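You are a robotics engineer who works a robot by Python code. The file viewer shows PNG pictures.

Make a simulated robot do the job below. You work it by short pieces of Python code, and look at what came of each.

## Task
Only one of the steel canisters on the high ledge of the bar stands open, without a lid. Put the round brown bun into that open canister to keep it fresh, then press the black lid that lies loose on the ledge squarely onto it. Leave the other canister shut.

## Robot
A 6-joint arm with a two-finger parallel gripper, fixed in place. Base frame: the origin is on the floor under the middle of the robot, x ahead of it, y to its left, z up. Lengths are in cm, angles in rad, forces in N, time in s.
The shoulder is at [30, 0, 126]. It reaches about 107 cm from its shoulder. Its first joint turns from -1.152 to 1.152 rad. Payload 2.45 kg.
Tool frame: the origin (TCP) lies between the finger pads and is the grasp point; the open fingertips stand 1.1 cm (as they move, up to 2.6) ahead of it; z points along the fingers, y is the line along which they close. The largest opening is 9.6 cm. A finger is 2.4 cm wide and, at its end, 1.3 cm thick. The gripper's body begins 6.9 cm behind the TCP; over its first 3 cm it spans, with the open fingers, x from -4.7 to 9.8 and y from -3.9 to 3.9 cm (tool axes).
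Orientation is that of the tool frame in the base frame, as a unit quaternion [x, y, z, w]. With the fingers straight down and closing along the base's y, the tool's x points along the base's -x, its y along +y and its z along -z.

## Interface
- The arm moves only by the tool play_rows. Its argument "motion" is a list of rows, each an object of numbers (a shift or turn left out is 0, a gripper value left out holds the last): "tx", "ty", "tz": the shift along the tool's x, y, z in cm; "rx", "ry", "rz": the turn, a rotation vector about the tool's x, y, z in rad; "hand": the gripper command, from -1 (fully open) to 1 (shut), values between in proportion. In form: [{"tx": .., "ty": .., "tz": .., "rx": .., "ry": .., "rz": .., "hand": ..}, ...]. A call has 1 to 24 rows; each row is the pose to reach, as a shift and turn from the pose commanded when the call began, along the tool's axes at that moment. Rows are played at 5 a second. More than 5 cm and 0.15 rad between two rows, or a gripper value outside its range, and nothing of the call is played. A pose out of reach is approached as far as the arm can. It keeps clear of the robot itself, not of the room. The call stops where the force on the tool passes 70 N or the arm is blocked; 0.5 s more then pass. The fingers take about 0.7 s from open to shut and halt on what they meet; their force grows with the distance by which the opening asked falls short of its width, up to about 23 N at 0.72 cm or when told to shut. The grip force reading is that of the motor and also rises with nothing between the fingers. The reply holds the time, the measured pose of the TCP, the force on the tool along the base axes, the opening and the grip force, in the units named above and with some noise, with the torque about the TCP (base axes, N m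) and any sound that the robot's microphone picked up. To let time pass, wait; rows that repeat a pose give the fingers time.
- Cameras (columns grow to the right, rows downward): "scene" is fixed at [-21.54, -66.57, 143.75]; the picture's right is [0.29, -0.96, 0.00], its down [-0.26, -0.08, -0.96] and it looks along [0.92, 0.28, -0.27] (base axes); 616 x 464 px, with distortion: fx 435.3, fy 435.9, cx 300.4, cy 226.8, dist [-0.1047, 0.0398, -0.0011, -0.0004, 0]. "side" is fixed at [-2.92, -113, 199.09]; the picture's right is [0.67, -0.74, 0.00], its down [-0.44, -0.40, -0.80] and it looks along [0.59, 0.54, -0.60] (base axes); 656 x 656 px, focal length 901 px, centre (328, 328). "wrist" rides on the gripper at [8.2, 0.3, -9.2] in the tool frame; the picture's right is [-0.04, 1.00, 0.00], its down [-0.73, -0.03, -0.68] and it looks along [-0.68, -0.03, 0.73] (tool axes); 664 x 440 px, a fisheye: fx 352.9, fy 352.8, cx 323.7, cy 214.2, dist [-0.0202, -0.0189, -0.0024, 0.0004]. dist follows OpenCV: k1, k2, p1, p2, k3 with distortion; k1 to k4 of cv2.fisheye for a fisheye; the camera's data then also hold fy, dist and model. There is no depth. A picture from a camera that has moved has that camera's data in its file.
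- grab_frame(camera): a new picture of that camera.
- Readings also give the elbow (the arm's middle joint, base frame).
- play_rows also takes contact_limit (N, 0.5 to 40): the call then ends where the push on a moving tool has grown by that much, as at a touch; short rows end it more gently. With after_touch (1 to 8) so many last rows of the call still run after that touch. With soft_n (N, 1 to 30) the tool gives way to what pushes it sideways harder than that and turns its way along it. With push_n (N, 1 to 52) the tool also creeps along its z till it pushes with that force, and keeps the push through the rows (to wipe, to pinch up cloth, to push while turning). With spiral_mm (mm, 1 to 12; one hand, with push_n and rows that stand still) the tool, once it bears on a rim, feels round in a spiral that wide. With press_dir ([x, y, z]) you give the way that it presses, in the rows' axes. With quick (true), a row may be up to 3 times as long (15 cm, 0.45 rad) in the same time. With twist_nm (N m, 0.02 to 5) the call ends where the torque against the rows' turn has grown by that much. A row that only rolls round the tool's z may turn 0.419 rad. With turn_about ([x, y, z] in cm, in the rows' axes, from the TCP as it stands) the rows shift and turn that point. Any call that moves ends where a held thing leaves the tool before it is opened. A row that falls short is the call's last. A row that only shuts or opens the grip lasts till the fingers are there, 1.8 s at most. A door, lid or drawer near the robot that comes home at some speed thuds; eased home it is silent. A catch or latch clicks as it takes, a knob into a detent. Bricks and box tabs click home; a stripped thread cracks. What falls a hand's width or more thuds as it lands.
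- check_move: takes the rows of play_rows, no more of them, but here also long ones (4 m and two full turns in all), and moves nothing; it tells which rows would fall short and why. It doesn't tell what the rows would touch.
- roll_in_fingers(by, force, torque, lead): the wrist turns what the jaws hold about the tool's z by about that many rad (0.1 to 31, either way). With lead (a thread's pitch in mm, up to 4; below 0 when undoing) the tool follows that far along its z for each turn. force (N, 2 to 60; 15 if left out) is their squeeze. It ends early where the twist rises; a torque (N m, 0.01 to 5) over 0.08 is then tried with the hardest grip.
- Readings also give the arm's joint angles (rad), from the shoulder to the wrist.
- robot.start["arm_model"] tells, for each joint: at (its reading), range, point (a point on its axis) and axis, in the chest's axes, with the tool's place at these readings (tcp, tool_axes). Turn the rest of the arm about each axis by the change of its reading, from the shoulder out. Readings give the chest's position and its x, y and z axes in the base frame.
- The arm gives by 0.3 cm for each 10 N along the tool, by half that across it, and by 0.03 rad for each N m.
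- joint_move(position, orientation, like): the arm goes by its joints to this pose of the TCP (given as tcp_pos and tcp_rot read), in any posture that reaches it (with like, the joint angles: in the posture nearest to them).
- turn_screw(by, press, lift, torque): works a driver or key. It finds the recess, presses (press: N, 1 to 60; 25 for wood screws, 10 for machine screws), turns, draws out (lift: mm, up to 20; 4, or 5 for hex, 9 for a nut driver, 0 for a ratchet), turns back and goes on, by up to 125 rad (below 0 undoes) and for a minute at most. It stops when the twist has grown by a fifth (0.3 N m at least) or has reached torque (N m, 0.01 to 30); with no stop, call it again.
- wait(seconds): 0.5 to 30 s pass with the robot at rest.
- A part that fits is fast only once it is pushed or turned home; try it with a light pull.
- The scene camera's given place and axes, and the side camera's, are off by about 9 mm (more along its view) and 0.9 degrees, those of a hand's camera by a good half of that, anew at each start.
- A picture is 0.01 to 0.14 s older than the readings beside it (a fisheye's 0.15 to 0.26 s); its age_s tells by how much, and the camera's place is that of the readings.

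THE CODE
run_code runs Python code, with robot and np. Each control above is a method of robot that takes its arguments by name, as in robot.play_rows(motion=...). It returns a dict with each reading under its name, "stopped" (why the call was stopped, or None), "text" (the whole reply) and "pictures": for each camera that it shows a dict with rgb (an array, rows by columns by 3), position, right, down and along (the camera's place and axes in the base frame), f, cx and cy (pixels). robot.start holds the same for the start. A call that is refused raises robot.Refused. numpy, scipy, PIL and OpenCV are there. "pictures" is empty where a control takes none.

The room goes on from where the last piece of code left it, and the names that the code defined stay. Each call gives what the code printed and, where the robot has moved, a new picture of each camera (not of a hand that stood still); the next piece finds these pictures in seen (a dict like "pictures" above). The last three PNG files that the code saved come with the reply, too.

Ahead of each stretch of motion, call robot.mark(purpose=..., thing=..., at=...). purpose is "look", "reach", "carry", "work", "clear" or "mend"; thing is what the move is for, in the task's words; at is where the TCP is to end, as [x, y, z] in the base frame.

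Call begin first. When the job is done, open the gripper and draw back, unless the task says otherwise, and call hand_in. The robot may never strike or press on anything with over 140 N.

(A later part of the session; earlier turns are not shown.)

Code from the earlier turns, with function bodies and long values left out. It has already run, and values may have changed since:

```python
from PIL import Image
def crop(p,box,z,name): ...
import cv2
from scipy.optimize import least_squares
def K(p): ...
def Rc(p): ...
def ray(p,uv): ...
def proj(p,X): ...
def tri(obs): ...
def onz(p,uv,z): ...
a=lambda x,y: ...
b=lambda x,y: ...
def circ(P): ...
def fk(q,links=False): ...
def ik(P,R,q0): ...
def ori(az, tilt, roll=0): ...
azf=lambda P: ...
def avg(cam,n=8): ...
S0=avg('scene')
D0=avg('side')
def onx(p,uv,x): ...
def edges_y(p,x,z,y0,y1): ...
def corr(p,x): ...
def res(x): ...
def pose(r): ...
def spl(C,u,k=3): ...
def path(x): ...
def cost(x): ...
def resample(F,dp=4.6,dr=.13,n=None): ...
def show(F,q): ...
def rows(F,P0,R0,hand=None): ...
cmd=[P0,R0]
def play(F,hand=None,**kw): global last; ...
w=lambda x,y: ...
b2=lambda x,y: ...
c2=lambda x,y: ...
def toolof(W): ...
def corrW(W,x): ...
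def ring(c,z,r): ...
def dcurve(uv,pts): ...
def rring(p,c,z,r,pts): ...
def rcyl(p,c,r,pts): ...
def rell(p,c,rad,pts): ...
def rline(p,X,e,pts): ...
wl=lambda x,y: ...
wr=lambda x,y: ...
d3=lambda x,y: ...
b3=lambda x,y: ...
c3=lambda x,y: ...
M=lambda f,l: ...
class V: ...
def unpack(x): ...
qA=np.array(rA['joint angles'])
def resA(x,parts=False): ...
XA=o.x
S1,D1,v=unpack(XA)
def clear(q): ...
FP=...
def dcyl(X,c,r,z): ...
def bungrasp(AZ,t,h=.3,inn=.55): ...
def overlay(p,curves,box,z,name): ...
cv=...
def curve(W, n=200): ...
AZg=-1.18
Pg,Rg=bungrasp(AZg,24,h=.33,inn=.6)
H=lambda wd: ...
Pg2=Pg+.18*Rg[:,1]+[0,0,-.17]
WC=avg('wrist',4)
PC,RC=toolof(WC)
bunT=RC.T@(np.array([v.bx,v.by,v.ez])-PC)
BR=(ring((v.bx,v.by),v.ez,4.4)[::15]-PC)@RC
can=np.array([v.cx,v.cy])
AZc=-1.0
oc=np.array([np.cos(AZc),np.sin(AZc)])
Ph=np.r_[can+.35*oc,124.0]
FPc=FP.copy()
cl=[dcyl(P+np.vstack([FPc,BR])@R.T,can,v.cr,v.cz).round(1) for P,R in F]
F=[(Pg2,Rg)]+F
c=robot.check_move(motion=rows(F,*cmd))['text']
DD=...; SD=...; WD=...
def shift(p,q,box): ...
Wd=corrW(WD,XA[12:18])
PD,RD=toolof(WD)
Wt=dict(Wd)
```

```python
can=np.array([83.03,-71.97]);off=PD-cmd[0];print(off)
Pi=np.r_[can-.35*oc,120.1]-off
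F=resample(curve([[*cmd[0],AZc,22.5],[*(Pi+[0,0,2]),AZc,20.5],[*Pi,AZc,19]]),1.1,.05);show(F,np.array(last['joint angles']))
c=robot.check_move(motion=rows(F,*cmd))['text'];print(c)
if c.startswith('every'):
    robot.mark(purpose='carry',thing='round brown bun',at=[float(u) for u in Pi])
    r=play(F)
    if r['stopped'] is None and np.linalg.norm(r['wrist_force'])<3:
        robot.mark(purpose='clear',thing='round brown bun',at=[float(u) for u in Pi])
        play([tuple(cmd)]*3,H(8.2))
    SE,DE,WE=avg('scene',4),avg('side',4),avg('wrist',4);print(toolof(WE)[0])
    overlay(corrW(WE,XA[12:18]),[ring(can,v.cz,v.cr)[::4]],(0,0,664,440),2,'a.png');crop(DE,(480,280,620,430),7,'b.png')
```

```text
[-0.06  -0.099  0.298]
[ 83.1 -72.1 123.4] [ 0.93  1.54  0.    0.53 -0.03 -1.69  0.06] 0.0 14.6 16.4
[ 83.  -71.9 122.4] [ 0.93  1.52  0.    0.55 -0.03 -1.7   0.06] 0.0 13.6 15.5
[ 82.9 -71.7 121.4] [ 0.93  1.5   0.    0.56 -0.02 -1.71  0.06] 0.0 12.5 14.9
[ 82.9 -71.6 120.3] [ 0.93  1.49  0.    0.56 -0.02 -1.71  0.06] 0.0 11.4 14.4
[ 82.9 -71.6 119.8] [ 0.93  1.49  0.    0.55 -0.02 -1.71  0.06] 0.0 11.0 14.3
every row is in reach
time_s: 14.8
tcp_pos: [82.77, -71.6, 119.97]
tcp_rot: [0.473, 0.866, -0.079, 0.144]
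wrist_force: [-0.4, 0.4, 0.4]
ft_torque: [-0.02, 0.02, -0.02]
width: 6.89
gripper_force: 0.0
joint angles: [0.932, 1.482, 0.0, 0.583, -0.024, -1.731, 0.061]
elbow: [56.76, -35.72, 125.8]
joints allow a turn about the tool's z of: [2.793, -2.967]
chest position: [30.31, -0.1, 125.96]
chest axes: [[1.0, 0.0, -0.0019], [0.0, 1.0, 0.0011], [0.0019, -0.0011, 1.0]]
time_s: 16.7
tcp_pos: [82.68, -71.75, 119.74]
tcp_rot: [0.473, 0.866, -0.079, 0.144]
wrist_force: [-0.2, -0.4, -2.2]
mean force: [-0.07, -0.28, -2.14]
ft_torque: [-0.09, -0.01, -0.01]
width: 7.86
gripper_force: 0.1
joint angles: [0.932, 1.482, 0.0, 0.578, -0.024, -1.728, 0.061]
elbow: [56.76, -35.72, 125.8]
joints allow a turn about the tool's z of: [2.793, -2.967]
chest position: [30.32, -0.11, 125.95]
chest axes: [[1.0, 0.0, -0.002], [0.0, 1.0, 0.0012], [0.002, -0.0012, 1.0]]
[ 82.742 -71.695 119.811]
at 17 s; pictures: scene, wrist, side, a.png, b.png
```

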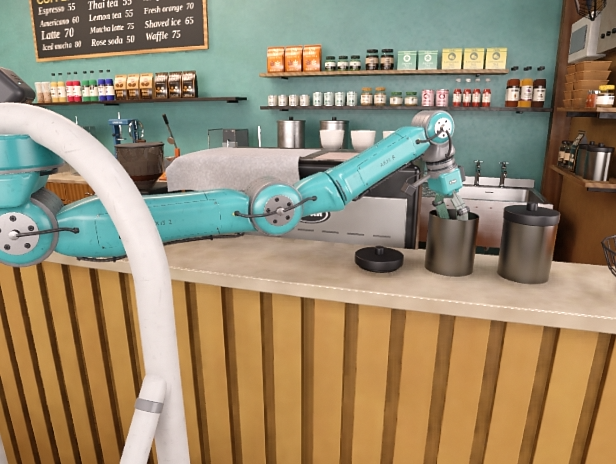

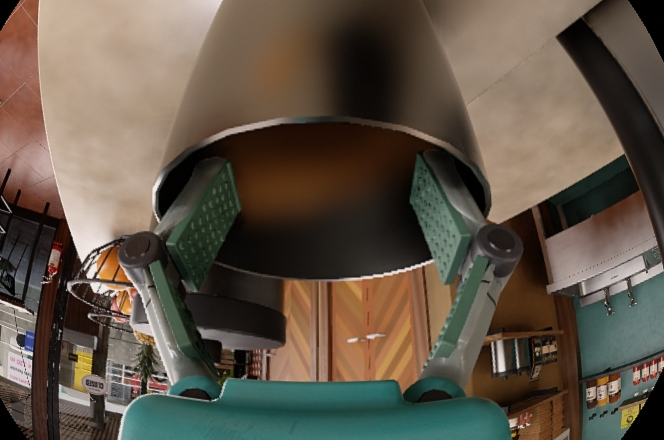

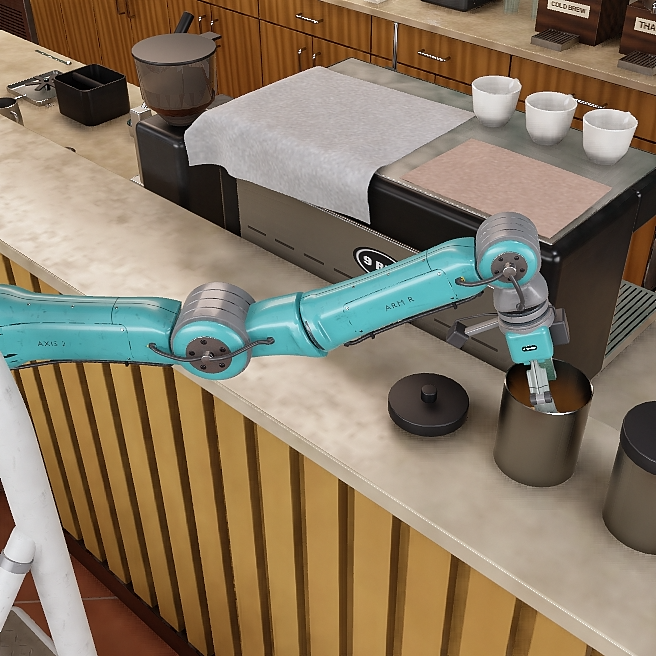

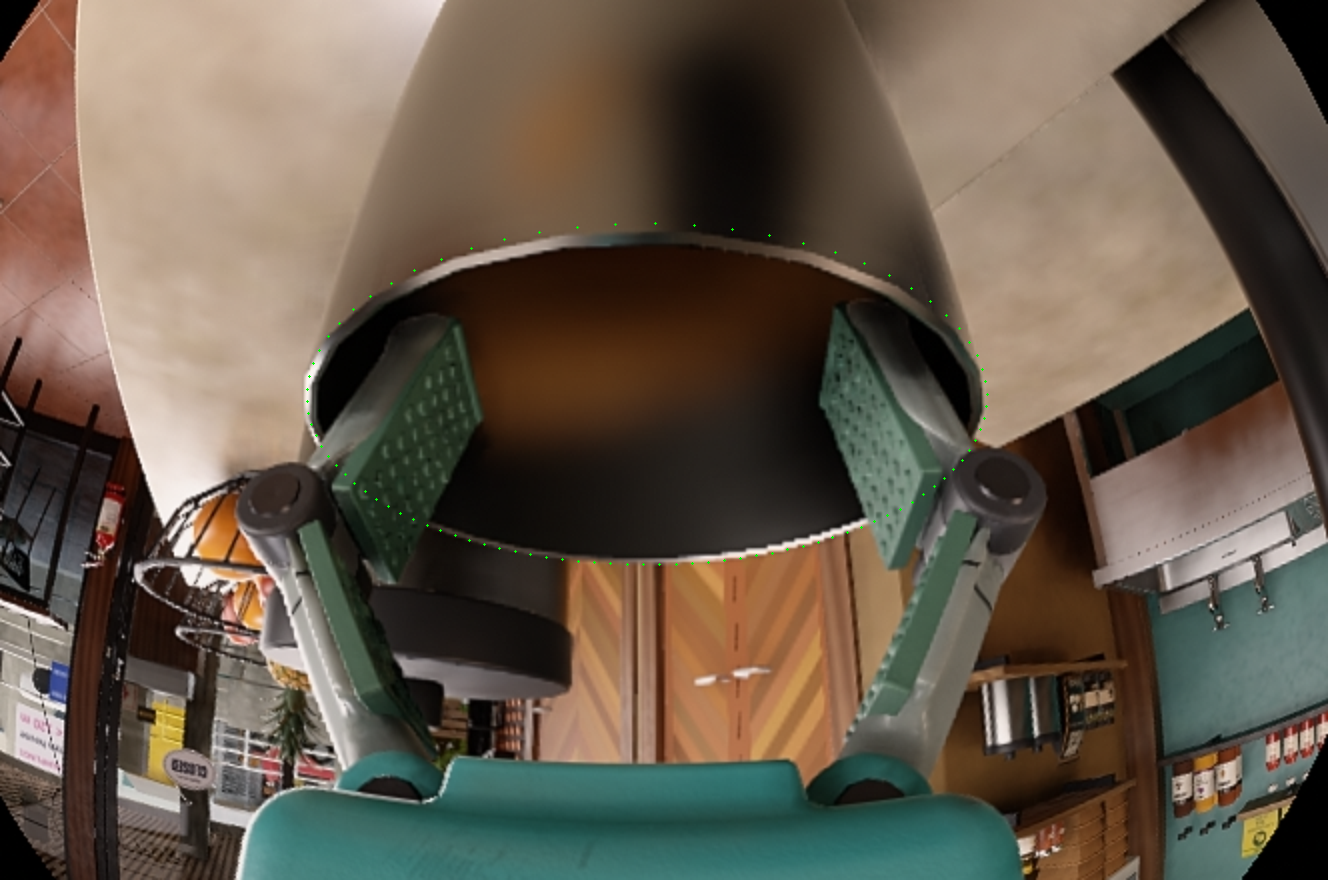

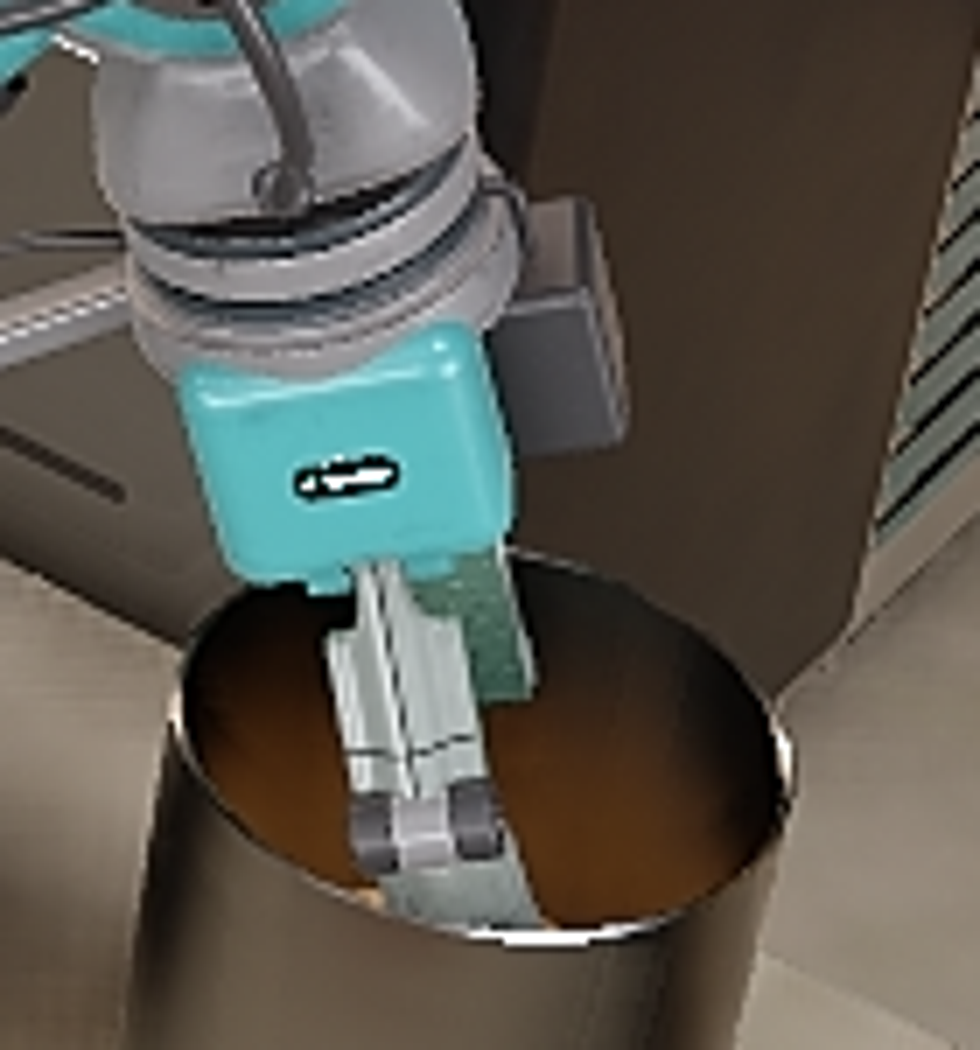

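```python
print('can side',shift(D0,DE,(490,440,590,495)),'scene',shift(S0,SE,(440,230,486,280)))
lid=np.array([v.lx,v.ly])
def lidgrasp(AZ,t,h=.15,inn=.25,tip=2.55):
    R=ori(AZ,np.radians(t));out=np.array([np.cos(AZ),np.sin(AZ),0])
    return np.r_[lid,v.lz+h]-inn*out-R@[1.16,0,tip],R
for AZ in [-.83,-.6,-.45,-.3,-.15,0]:
  for t in [33,36,39,42]:
    P,R=lidgrasp(AZ,t);q,e=ik(P,R,qA);q2,e2=ik(P+[0,0,3.5],R,qA)
    print(AZ,t,P.round(1),q.round(2),round(e,2),'arm',clear(q)[10:].min().round(1),'| up',q2[5].round(3),round(e2,2))
```

```text
can side [-1.26  -0.221] scene [-0.634 -0.063]
-0.83 33 [ 79.5 -54.6 112.9] [ 0.83  0.87  0.    1.7   0.   -1.99 -0.  ] 0.0 arm -0.9 | up -2.007 0.99
-0.83 36 [ 79.4 -54.5 112.9] [ 0.83  0.85  0.    1.74  0.   -1.95 -0.  ] 0.0 arm -0.9 | up -2.005 0.0
-0.83 39 [ 79.3 -54.4 112.9] [ 0.83  0.82  0.    1.77  0.   -1.91 -0.  ] 0.0 arm -0.5 | up -1.964 0.0
-0.83 42 [ 79.2 -54.3 112.8] [ 0.83  0.79  0.    1.81  0.   -1.87 -0.  ] 0.0 arm -0.4 | up -1.922 0.0
-0.6 33 [ 79.4 -54.7 112.9] [ 0.88  0.88  0.    1.68  0.17 -2.   -0.17] 0.0 arm 0.4 | up -2.007 1.08
-0.6 36 [ 79.3 -54.6 112.9] [ 0.89  0.85  0.    1.72  0.18 -1.96 -0.16] 0.0 arm 0.7 | up -2.007 0.02
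-0.6 39 [ 79.2 -54.5 112.9] [ 0.89  0.83  0.    1.76  0.19 -1.92 -0.16] 0.0 arm 1.3 | up -1.968 0.0
-0.6 42 [ 79.1 -54.4 112.8] [ 0.9   0.8   0.    1.79  0.21 -1.87 -0.16] 0.0 arm 1.4 | up -1.925 0.0
-0.45 33 [ 79.4 -54.8 112.9] [ 0.91  0.89  0.    1.66  0.27 -2.01 -0.28] 0.0 arm 1.3 | up -2.007 1.25
-0.45 36 [ 79.2 -54.7 112.9] [ 0.92  0.86  0.    1.69  0.29 -1.97 -0.27] 0.0 arm 1.7 | up -2.007 0.19
-0.45 39 [ 79.1 -54.6 112.9] [ 0.93  0.84  0.    1.73  0.31 -1.93 -0.27] 0.0 arm 2.2 | up -1.974 0.0
-0.45 42 [ 79.  -54.6 112.8] [ 0.93  0.81  0.    1.76  0.33 -1.88 -0.27] 0.0 arm 2.4 | up -1.932 0.0
-0.3 33 [ 79.3 -54.9 112.9] [ 0.94  0.9   0.    1.62  0.37 -2.01 -0.39] 0.29 arm 2.0 | up -2.007 1.53
-0.3 36 [ 79.2 -54.8 112.9] [ 0.95  0.88  0.    1.66  0.4  -1.98 -0.38] 0.0 arm 2.5 | up -2.007 0.46
-0.3 39 [ 79.1 -54.8 112.9] [ 0.96  0.85  0.    1.69  0.42 -1.94 -0.38] 0.0 arm 3.0 | up -1.984 0.0
-0.3 42 [ 78.9 -54.7 112.8] [ 0.97  0.83  0.    1.72  0.45 -1.9  -0.37] 0.0 arm 3.3 | up -1.943 0.0
-0.15 33 [ 79.3 -55.  112.9] [ 0.96  0.92  0.    1.57  0.46 -2.01 -0.51] 0.75 arm 2.6 | up -2.007 1.94
-0.15 36 [ 79.2 -54.9 112.9] [ 0.97  0.9   0.    1.61  0.49 -2.   -0.5 ] 0.0 arm 3.1 | up -2.007 0.88
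-0.15 39 [ 79.  -54.9 112.9] [ 0.98  0.88  0.    1.63  0.53 -1.96 -0.49] 0.0 arm 3.7 | up -2.0 0.0
-0.15 42 [ 78.9 -54.9 112.8] [ 0.99  0.85  0.    1.66  0.56 -1.92 -0.49] 0.0 arm 4.0 | up -1.96 0.0
0 33 [ 79.3 -55.1 112.9] [ 0.98  0.94  0.    1.51  0.54 -2.01 -0.63] 1.37 arm 3.0 | up -2.007 2.51
0 36 [ 79.2 -55.1 112.9] [ 0.99  0.92  0.    1.54  0.58 -2.01 -0.62] 0.34 arm 3.6 | up -2.007 1.47
0 39 [ 79.  -55.1 112.9] [ 1.    0.9   0.    1.57  0.62 -1.98 -0.61] 0.0 arm 4.1 | up -2.007 0.39
0 42 [ 78.9 -55.1 112.8] [ 1.02  0.88  0.    1.59  0.66 -1.94 -0.6 ] 0.0 arm 4.6 | up -1.983 0.0
at 17 s; pictures: none, as the robot has not moved
```

```python
AZl=-.42;TL=37;Pl,Rl=lidgrasp(AZl,TL);Pl1=Pl+[0,0,.7];print(Pl)
p0=cmd[0]
F=resample(curve([[*p0,AZc,19],[*(p0+[-.3,.5,4.5]),AZc,22],[81.8,-68.5,127.5,-.95,29],[79.8,-59,125.5,-.68,38.5],[79.2,-54.8,119,-.45,41],[*Pl1,AZl,TL]]),2.4,.09)
show(F,np.array(last['joint angles']))
FP5=FP.copy();FP5[:,1]-=np.sign(FP[:,1])*2.05;FP5[:,2]+=1.3
FP5=np.vstack([FP5,[[9.8,y,z] for y in(-1.5,1.5) for z in (-7.5,-10)]])
def drim(X):
    dr=np.abs(np.linalg.norm(X[:,:2]-can,axis=1)-5.64)-.11;dz=np.maximum(X[:,2]-v.cz,0);return np.hypot(dr,dz).min()
cl=[drim(P+FP5@R.T).round(1) for P,R in F];print(cl)
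F=[tuple(cmd)]+F
c=robot.check_move(motion=rows(F,*cmd))['text'];print(c)
if c.startswith('every') and min(cl)>.7:
    robot.mark(purpose='clear',thing='open canister',at=[float(u) for u in p0])
    r=play(F[:1],H(5.5))
    if r['width']<6.5:
        WE2=avg('wrist',4)
        robot.mark(purpose='reach',thing='black lid',at=[float(u) for u in Pl1])
        play(F[1:],H(5.5))
        SF,DF,WF=avg('scene'),avg('side'),avg('wrist');rF=last;print(toolof(WF)[0],cmd[0])
        overlay(corrW(WF,XA[12:18]),cv[4:],(0,0,664,440),2,'a.png');crop(DF,(370,300,610,500),5,'b.png');crop(SF,(320,190,490,300),6,'c.png')
```

```text
[ 79.177 -54.708 112.911]
[ 82.8 -71.4 121. ] [ 0.93  1.49  0.    0.59 -0.02 -1.73  0.06] 0.0 12.2 14.2
[ 82.6 -70.9 123.2] [ 0.93  1.47  0.    0.68 -0.03 -1.77  0.06] 0.0 14.3 13.3
[ 82.3 -69.8 125.1] [ 0.92  1.42  0.    0.83 -0.02 -1.82  0.04] 0.0 16.3 11.5
[ 81.8 -68.  126.3] [ 0.92  1.35  0.    1.01 -0.   -1.87  0.01] 0.0 17.4 8.7
[ 81.3 -65.8 126.5] [ 0.92  1.28  0.    1.18  0.02 -1.92 -0.03] 0.0 17.7 6.0
[ 80.8 -63.6 126.2] [ 0.91  1.22  0.    1.31  0.06 -1.95 -0.06] 0.0 17.3 4.1
[ 80.4 -61.5 125.4] [ 0.91  1.16  0.    1.43  0.11 -1.97 -0.1 ] 0.0 16.6 2.8
[ 80.  -59.6 124.3] [ 0.91  1.1   0.    1.52  0.16 -1.98 -0.13] 0.0 15.4 2.3
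[ 79.7 -58.  122.8] [ 0.92  1.05  0.    1.6   0.21 -1.99 -0.16] 0.0 14.0 2.6
[ 79.5 -56.6 121. ] [ 0.92  1.    0.    1.65  0.26 -1.98 -0.19] 0.0 12.2 3.2
[ 79.3 -55.7 119. ] [ 0.93  0.95  0.    1.69  0.3  -1.98 -0.22] 0.0 10.2 3.0
[ 79.2 -55.  116.9] [ 0.93  0.91  0.    1.7   0.32 -1.97 -0.25] 0.0 8.0 2.7
[ 79.2 -54.8 114.6] [ 0.93  0.88  0.    1.7   0.32 -1.97 -0.28] 0.0 5.8 2.2
[ 79.2 -54.7 113.6] [ 0.93  0.87  0.    1.7   0.32 -1.97 -0.29] 0.0 4.8 2.0
[np.float64(1.0), np.float64(1.0), np.float64(1.9), np.float64(3.0), np.float64(3.3), np.float64(3.3), np.float64(3.6), np.float64(3.7), np.float64(4.3), np.float64(5.4), np.float64(6.3), np.float64(6.9), np.float64(7.2), np.float64(7.2)]
every row is in reach
time_s: 17.9
tcp_pos: [82.63, -71.68, 119.9]
tcp_rot: [0.473, 0.866, -0.078, 0.144]
wrist_force: [0.5, -0.3, -0.8]
mean force: [0.27, -0.15, 0.02]
ft_torque: [0.02, 0.02, 0.0]
width: 5.48
gripper_force: 0.1
joint angles: [0.932, 1.48, 0.0, 0.583, -0.021, -1.731, 0.061]
elbow: [56.9, -35.67, 126.26]
joints allow a turn about the tool's z of: [2.793, -2.967]
chest position: [30.31, -0.1, 125.96]
chest axes: [[1.0, 0.0, -0.0019], [0.0, 1.0, 0.0011], [0.0019, -0.0011, 1.0]]
time_s: 21.1
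tcp_pos: [78.87, -54.81, 113.72]
tcp_rot: [0.198, 0.928, -0.067, 0.309]
wrist_force: [-0.5, 0.3, -0.9]
ft_torque: [0.01, 0.0, -0.01]
width: 5.48
gripper_force: 0.1
joint angles: [0.932, 0.871, 0.0, 1.705, 0.325, -1.974, -0.29]
elbow: [52.02, -29.34, 100.23]
joints allow a turn about the tool's z of: [3.142, -2.618]
chest position: [30.3, -0.06, 125.96]
chest axes: [[1.0, 0.0, -0.0018], [0.0, 1.0, 0.0008], [0.0018, -0.0008, 1.0]]
[ 78.942 -54.787 113.844] [ 79.177 -54.708 113.611]
at 21 s; pictures: scene, wrist, side, a.png, b.png, c.png
```

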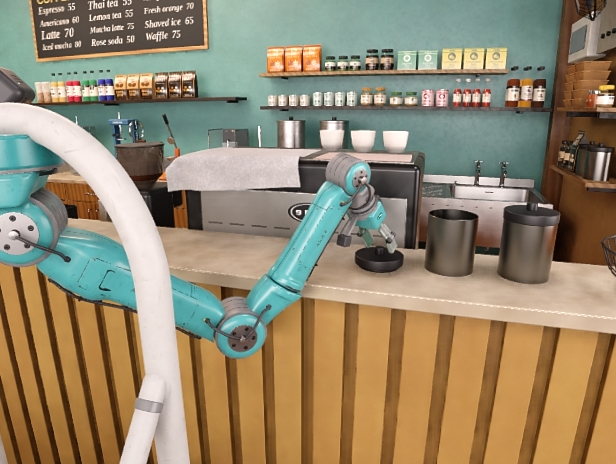

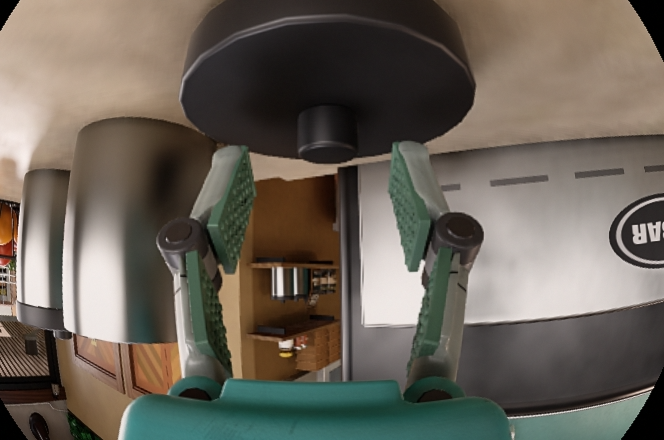

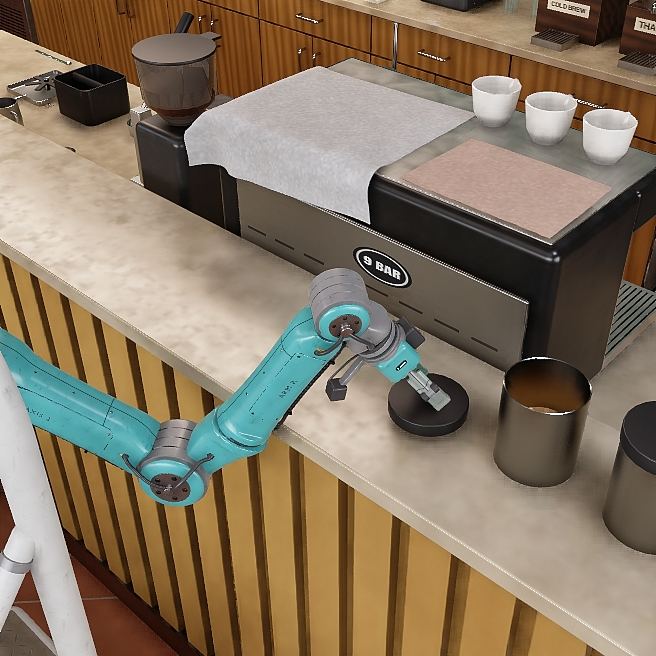

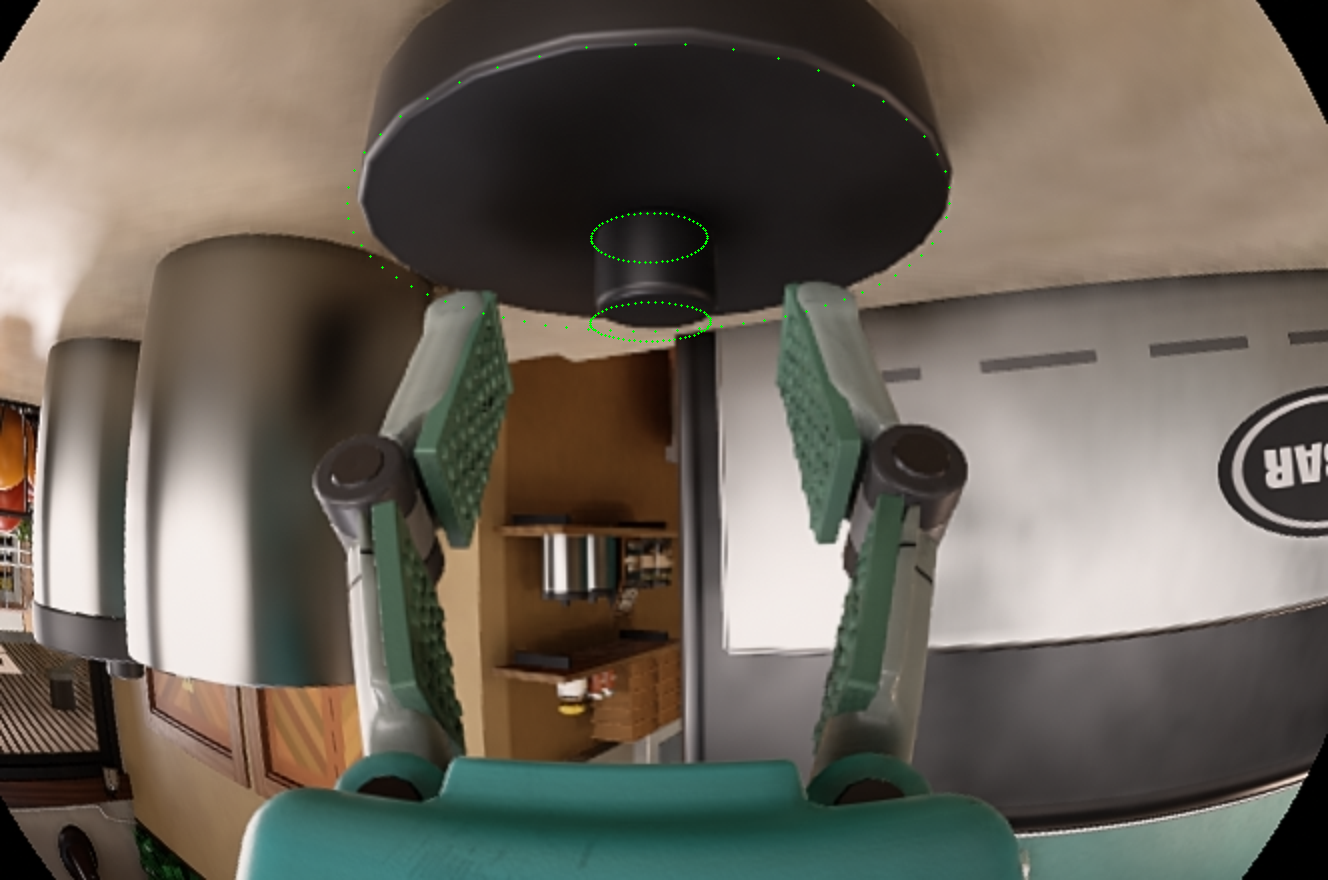

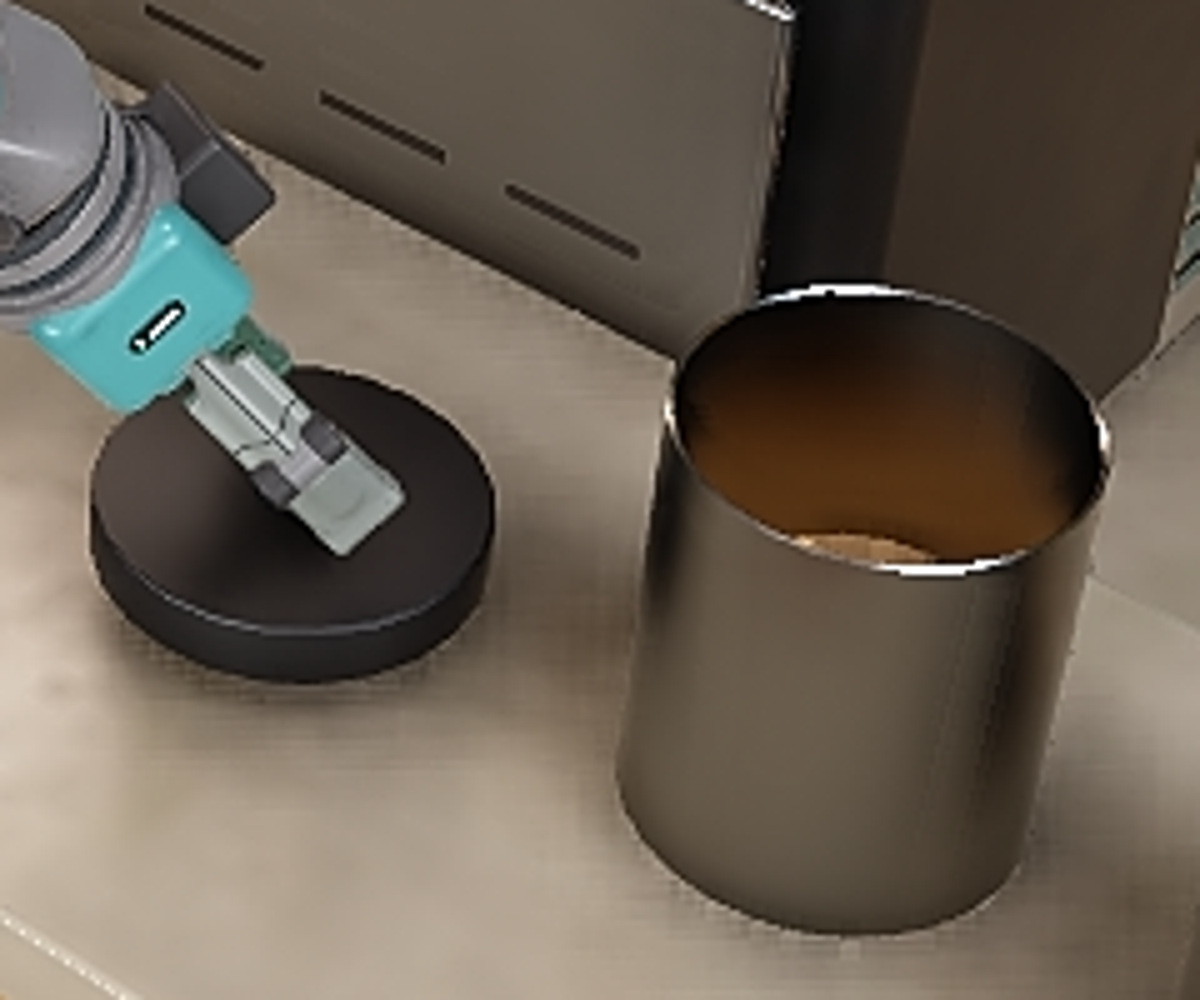

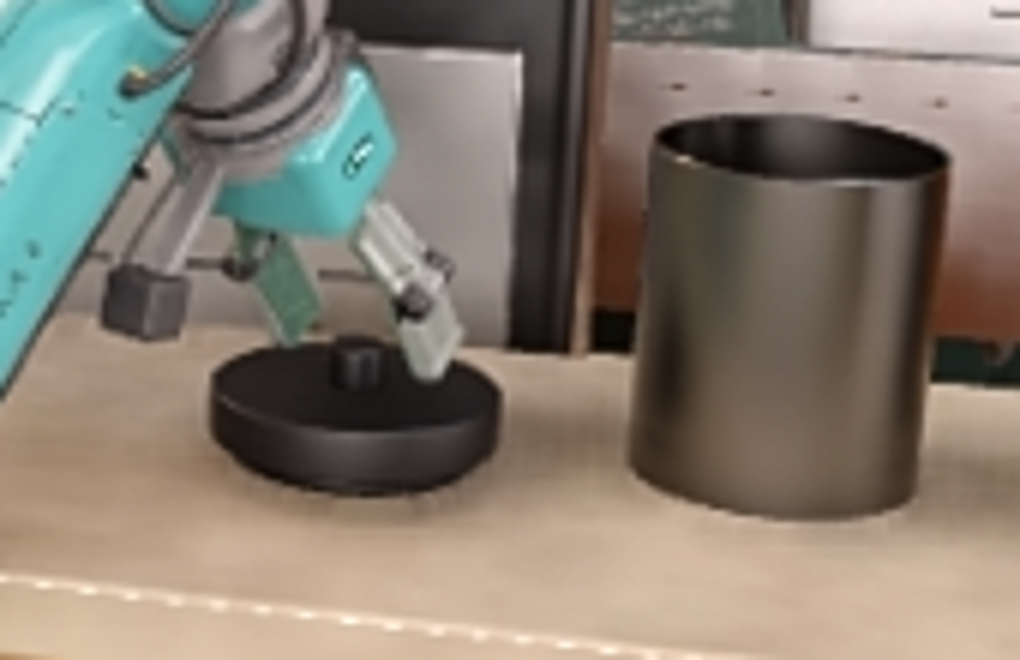

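```python
print('can side',shift(D0,DF,(490,440,590,495)),'scene',shift(S0,SF,(440,230,486,280)))
Wf=corrW(WF,XA[12:18]);PF,RF=toolof(WF)
def f(x):
    c=x[:2];z,r,kr,kh=x[2:]
    return np.r_[rring(Wf,c,z,r,M(w,[(358,196),(380,243),(420,276),(540,311),(760,309),(880,270),(930,232),(952,175),(520,53),(640,33),(780,46),(880,88),(420,103)])),
      rring(Wf,c,z,kr,M(w,[(655,208)])),rcyl(Wf,c,kr,M(w,[(594,270),(716,270)])),rring(Wf,c,z+kh,kr-.05,M(w,[(655,328),(655,288)])),(r-5.92)/.03]
o=least_squares(f,[v.lx,v.ly,v.lz,v.lr,1.2,1.8]);print(o.x,o.fun.round(1));LF=o.x
def intool(W):
    Wc=corrW(W,XA[12:18]);P,R=toolof(W);T=dict(Wc);T['position']=R.T@(Wc['position']-P)
    for k in ['right','down','along']: T[k]=R.T@Wc[k]
    return T
tips=onx(intool(WF),M(w,[(496,292),(785,285)]),1.16);print(tips,PF+tips@RF.T)
print(onx(intool(WF),M(w,[(357,464),(922,456)]),1.33),onx(intool(WF),M(w,[(312,480),(975,468)]),1.33),onx(intool(WF),M(w,[(214,527),(1075,516)]),1.33))
print(proj(S1,PF+tips@RF.T),(320+292/6-.5,190+345/6-.5));print(proj(D1,PF+RF@[1.16,-4,2.4]),(370+343/5-.5,300+559/5-.5))
```

```text
can side [-1.575 -0.239] scene [-0.873  0.005]
[ 80.113 -54.997 109.704   5.92    1.172   1.787] [ 0.6 -0.4  0.3 -1.1 -1.4 -1.7 -1.   1.7 -0.   0.2  0.7  0.2 -1.3 -3.8  1.3  0.4  0.2  0.2  0. ]
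[[ 1.16  -2.752  2.358]
 [ 1.16   2.724  2.352]] [[ 78.261 -57.502 111.265]
 [ 80.496 -52.503 111.263]]
[[ 1.33  -4.006 -2.359]
 [ 1.33   3.992 -2.393]] [[ 1.33  -4.655 -2.679]
 [ 1.33   4.744 -2.661]] [[ 1.33  -6.056 -3.631]
 [ 1.33   6.051 -3.652]]
[[388.192 251.756]
 [368.942 247.114]] (368.1666666666667, 247.0)
[439.193 410.455] (438.1, 411.3)
at 21 s; pictures: none, as the robot has not moved
```

```python
Pk=cmd[0]+[.41,.10,-1.15]
robot.mark(purpose='reach',thing='black lid',at=[float(u) for u in Pk])
play([(cmd[0]*.35+Pk*.65,Rl),(Pk,Rl),(Pk,Rl),(Pk,Rl)],[H(5.5),H(4.5),1,1])
SG,DG,WG=avg('scene'),avg('side'),avg('wrist');rG=last;print(toolof(WG)[0],cmd[0])
overlay(corrW(WG,XA[12:18]),[ring(LF[:2],LF[2],LF[3])[::6]],(0,0,664,440),2,'a.png');crop(DG,(370,340,490,450),8,'b.png');crop(SG,(335,205,425,285),10,'c.png')
```

```text
time_s: 22.5
tcp_pos: [79.26, -54.63, 112.85]
tcp_rot: [0.198, 0.927, -0.067, 0.311]
wrist_force: [-0.2, 1.4, 5.9]
mean force: [-0.36, 0.08, 6.12]
ft_torque: [0.06, -0.02, 0.08]
width: 2.36
gripper_force: 22.4
joint angles: [0.925, 0.857, 0.0, 1.705, 0.319, -1.958, -0.29]
elbow: [51.97, -28.9, 100.21]
joints allow a turn about the tool's z of: [3.142, -2.618]
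chest position: [30.28, -0.04, 125.96]
chest axes: [[1.0, 0.0, -0.0017], [0.0, 1.0, 0.0007], [0.0017, -0.0007, 1.0]]
[ 79.422 -54.529 112.898] [ 79.587 -54.608 112.461]
at 23 s; pictures: scene, wrist, side, a.png, b.png, c.png
```

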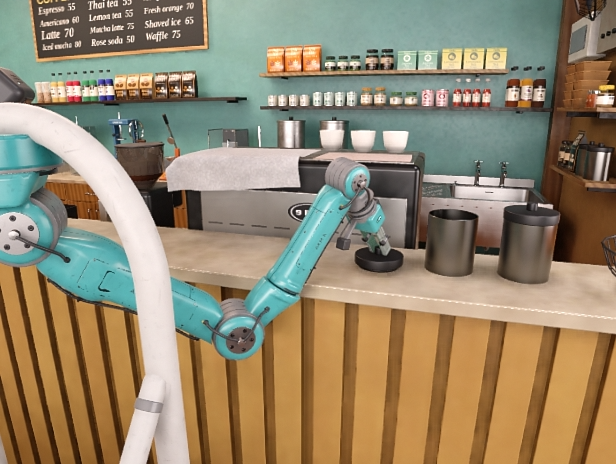

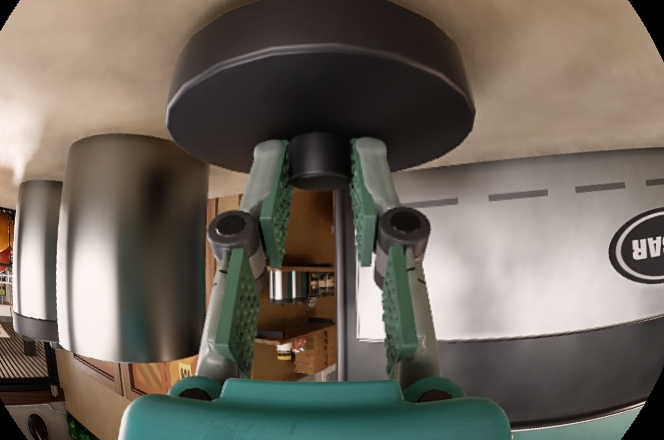

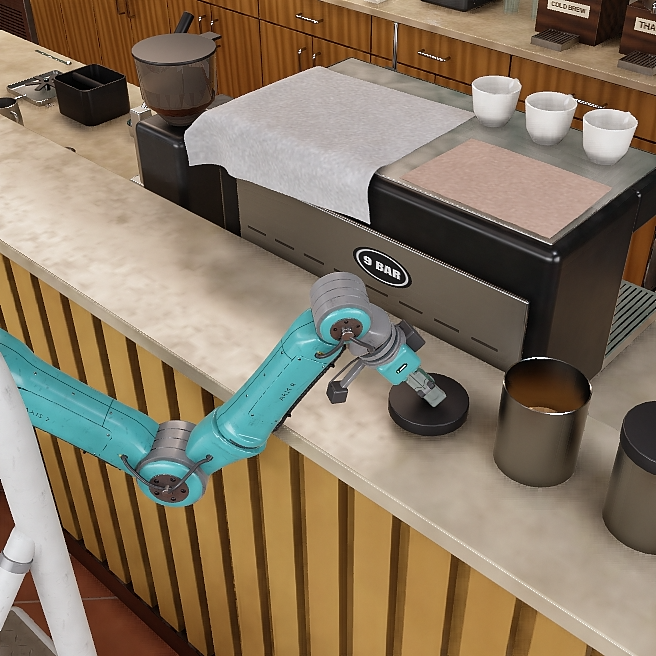

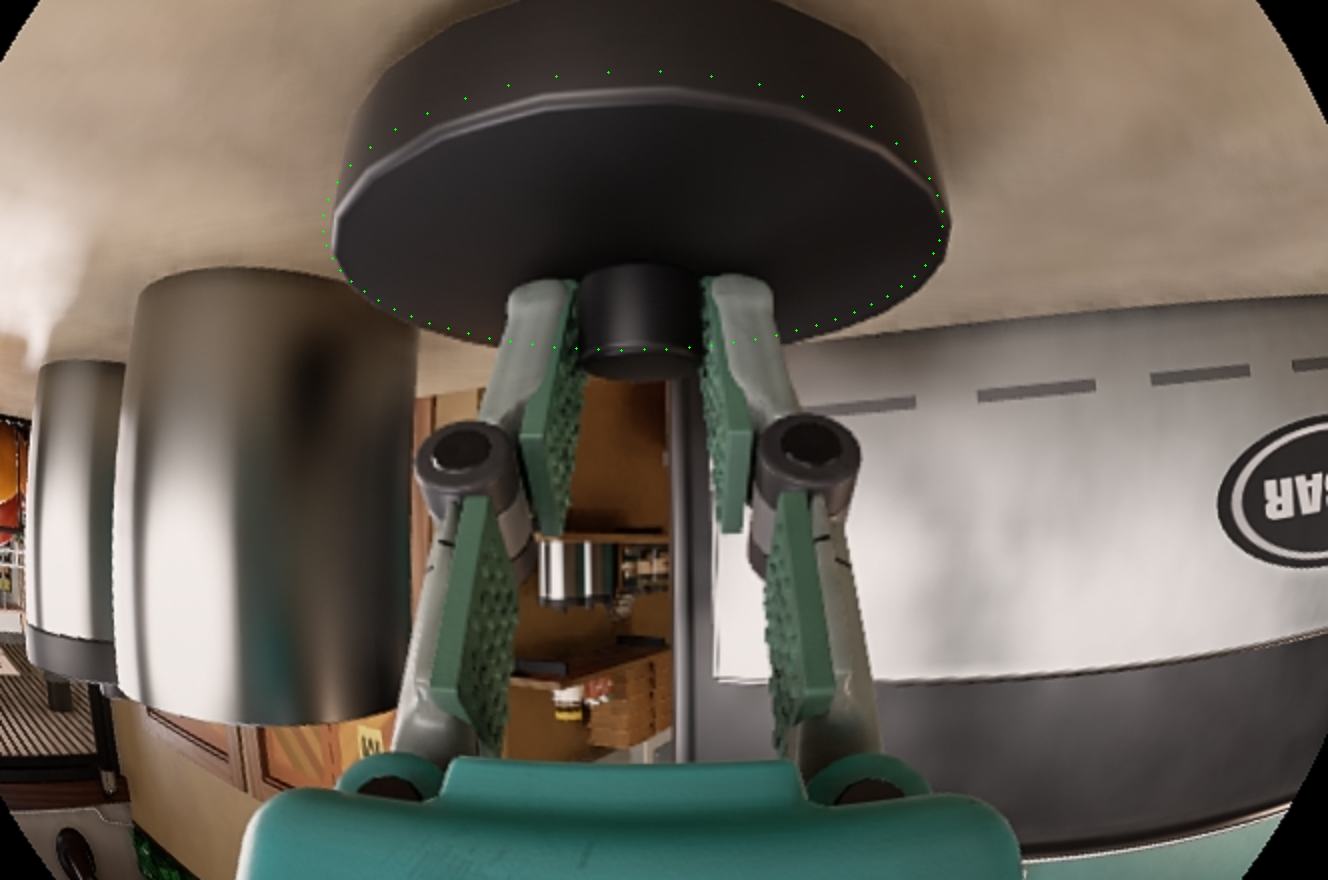

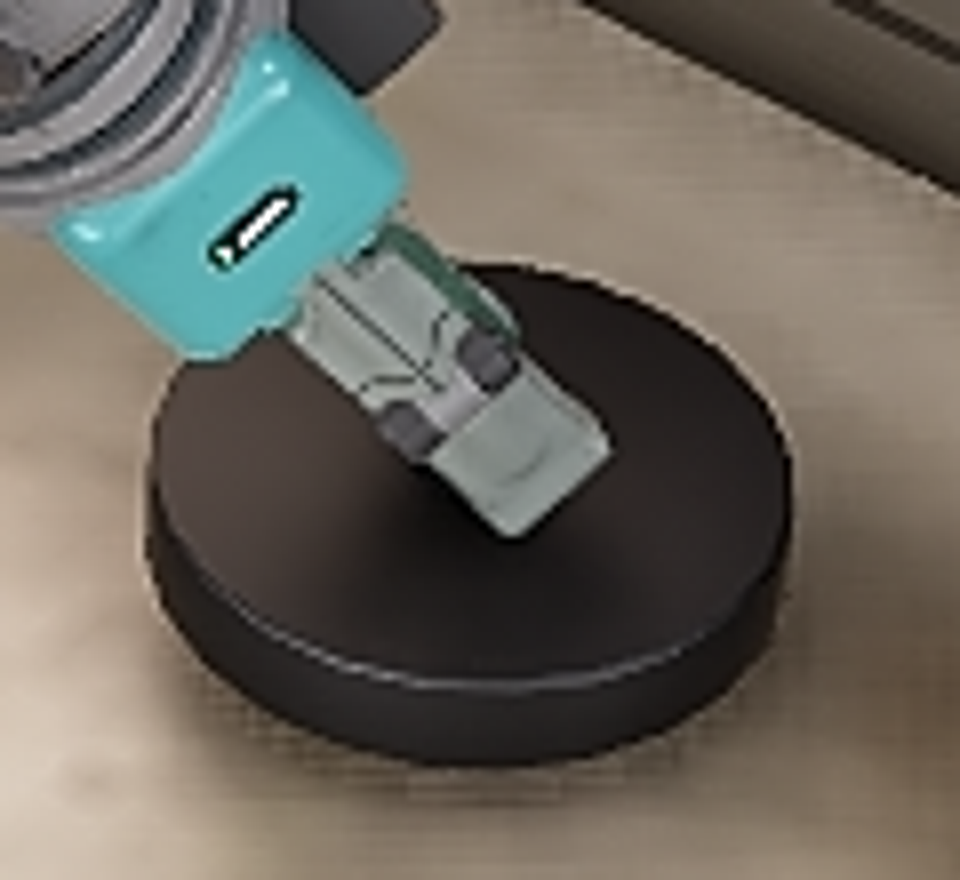

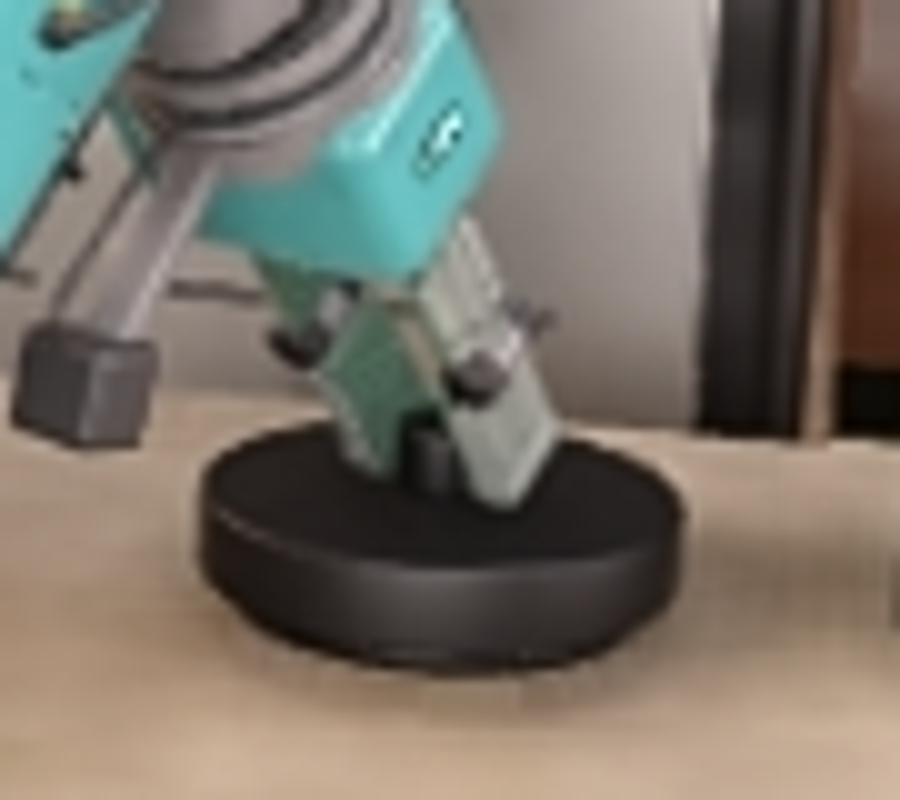

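```python
PG,RG=toolof(WG);Wg=corrW(WG,XA[12:18])
LP=M(w,[(332,240),(352,283),(420,324),(490,344),(800,341),(860,321),(915,290),(951,225),(440,124),(620,94),(760,108),(880,146)])
def f(x):
    c=x[:2];z=x[2]
    return np.r_[rring(Wg,c,z-.05,5.92,LP),rring(Wg,c,z,1.19,M(w,[(642,262)]))]
o=least_squares(f,[80,-55,110]);print(o.x,o.fun.round(1));lidT=RG.T@(o.x-PG);print(lidT)
X=np.r_[can,109.];J=np.array([np.r_[proj(D1,X+d)-proj(D1,X),proj(S1,X+d)-proj(S1,X)] for d in np.eye(3)[:2]]).T
dc=np.linalg.lstsq(J,np.r_[shift(D0,DG,(490,440,590,495)),shift(S0,SG,(440,230,486,280))],rcond=None)[0];print(dc)
can2=np.array([83.0,-71.99])+dc
AZp=-.88;Rp=ori(AZp,np.radians(TL));off=np.array([-.1,-.08,.2])
Pv=np.r_[can2,122.55+2.2]-Rp@lidT-off;print(Pv)
F=resample(curve([[*cmd[0],AZl,TL],[79.7,-54.9,121,-.46,42],[80,-56.2,129,-.58,45.5],[81.3,-64,129.8,-.75,42],[*(Pv[:2]+[0,.3]),129.3,AZp,TL+.5],[*Pv,AZp,TL]]),2.4,.07)
show(F,np.array(last['joint angles']))
LR=np.vstack([ring((0,0),z,r)[::10] for z,r in [(0,5.95),(-2,5.95),(-3,5.5)]])@Rl+lidT
cl=[dcyl(P+LR@R.T,can2,v.cr,v.cz).round(1) for P,R in F];print(cl)
c=robot.check_move(motion=rows(F,*cmd))['text'];print(c)
if c.startswith('every') and min(cl)>.8:
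    robot.mark(purpose='carry',thing='black lid',at=[float(u) for u in Pv])
    play(F,1)
    SH,DH,WH=avg('scene'),avg('side'),avg('wrist');rH=last;print(toolof(WH)[0],cmd[0])
    overlay(corrW(WH,XA[12:18]),[ring(can2,z,v.cr)[::4] for z in (v.cz,116,112,v.ez)],(0,0,664,440),2,'a.png');crop(DH,(480,290,620,500),5,'b.png');crop(SH,(405,165,505,285),8,'c.png')
```

```text
[ 80.329 -54.936 109.961] [ 0.2 -1.  -1.5 -1.2  0.1 -0.7 -0.9  1.5  3.4 -0.5 -2.3  0.1 -3.9]
[ 0.969 -0.002  2.945]
[-0.108  0.198]
[ 82.357 -70.942 127.485]
[ 79.6 -54.7 113.7] [ 0.92  0.87  0.    1.7   0.32 -1.95 -0.28] 0.0 4.9 1.8
[ 79.6 -54.8 116.1] [ 0.92  0.9   0.    1.7   0.32 -1.96 -0.26] 0.0 7.2 2.3
[ 79.7 -54.9 118.4] [ 0.92  0.93  0.    1.7   0.32 -1.97 -0.24] 0.0 9.6 2.7
[ 79.7 -55.2 120.8] [ 0.92  0.97  0.    1.7   0.32 -1.97 -0.22] 0.0 11.9 3.1
[ 79.8 -55.6 123.1] [ 0.92  1.    0.    1.69  0.3  -1.98 -0.19] 0.0 14.0 3.2
[ 80.  -56.2 125.3] [ 0.92  1.04  0.    1.67  0.28 -1.97 -0.17] 0.0 16.1 2.7
[ 80.2 -57.3 127.3] [ 0.92  1.09  0.    1.63  0.25 -1.96 -0.15] 0.0 18.0 2.4
[ 80.5 -59.2 128.7] [ 0.92  1.13  0.    1.56  0.21 -1.94 -0.13] 0.0 19.4 2.6
[ 80.9 -61.4 129.4] [ 0.92  1.18  0.    1.48  0.17 -1.91 -0.11] 0.0 20.2 3.3
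[ 81.2 -63.7 129.5] [ 0.93  1.22  0.    1.38  0.13 -1.87 -0.1 ] 0.0 20.6 4.3
[ 81.6 -66.  129.5] [ 0.93  1.26  0.    1.28  0.1  -1.83 -0.08] 0.0 20.7 5.6
[ 82.  -68.3 129.3] [ 0.94  1.3   0.    1.16  0.07 -1.79 -0.07] 0.0 20.4 7.2
[ 82.3 -70.4 128.4] [ 0.94  1.34  0.    1.05  0.04 -1.74 -0.05] 0.0 19.5 8.6
[ 82.4 -70.9 127.5] [ 0.94  1.34  0.    1.03  0.04 -1.72 -0.05] 0.0 18.6 8.6
[np.float64(5.2), np.float64(5.0), np.float64(4.7), np.float64(4.4), np.float64(3.9), np.float64(3.2), np.float64(2.7), np.float64(2.8), np.float64(3.1), np.float64(3.1), np.float64(3.0), np.float64(2.7), np.float64(1.9), np.float64(1.0)]
every row is in reach
time_s: 24.3
tcp_pos: [79.86, -57.28, 126.93]
tcp_rot: [0.264, 0.89, -0.107, 0.357]
wrist_force: [0.1, 0.0, 0.3]
ft_torque: [-0.01, -0.01, 0.02]
width: 0.0
gripper_force: 17.4
joint angles: [0.922, 1.082, 0.0, 1.641, 0.257, -1.974, -0.152]
elbow: [54.63, -32.8, 108.82]
joints allow a turn about the tool's z of: [3.142, -2.793]
chest position: [30.3, -0.07, 125.96]
chest axes: [[1.0, 0.0, -0.0018], [0.0, 1.0, 0.0009], [0.0018, -0.0009, 1.0]]
stopped in row 7: the held thing left the tool; the commanded pose is now the measured one
[ 79.89  -57.059 127.006] [ 79.86 -57.28 126.93]
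at 24 s; pictures: scene, wrist, side, a.png, b.png, c.png
```

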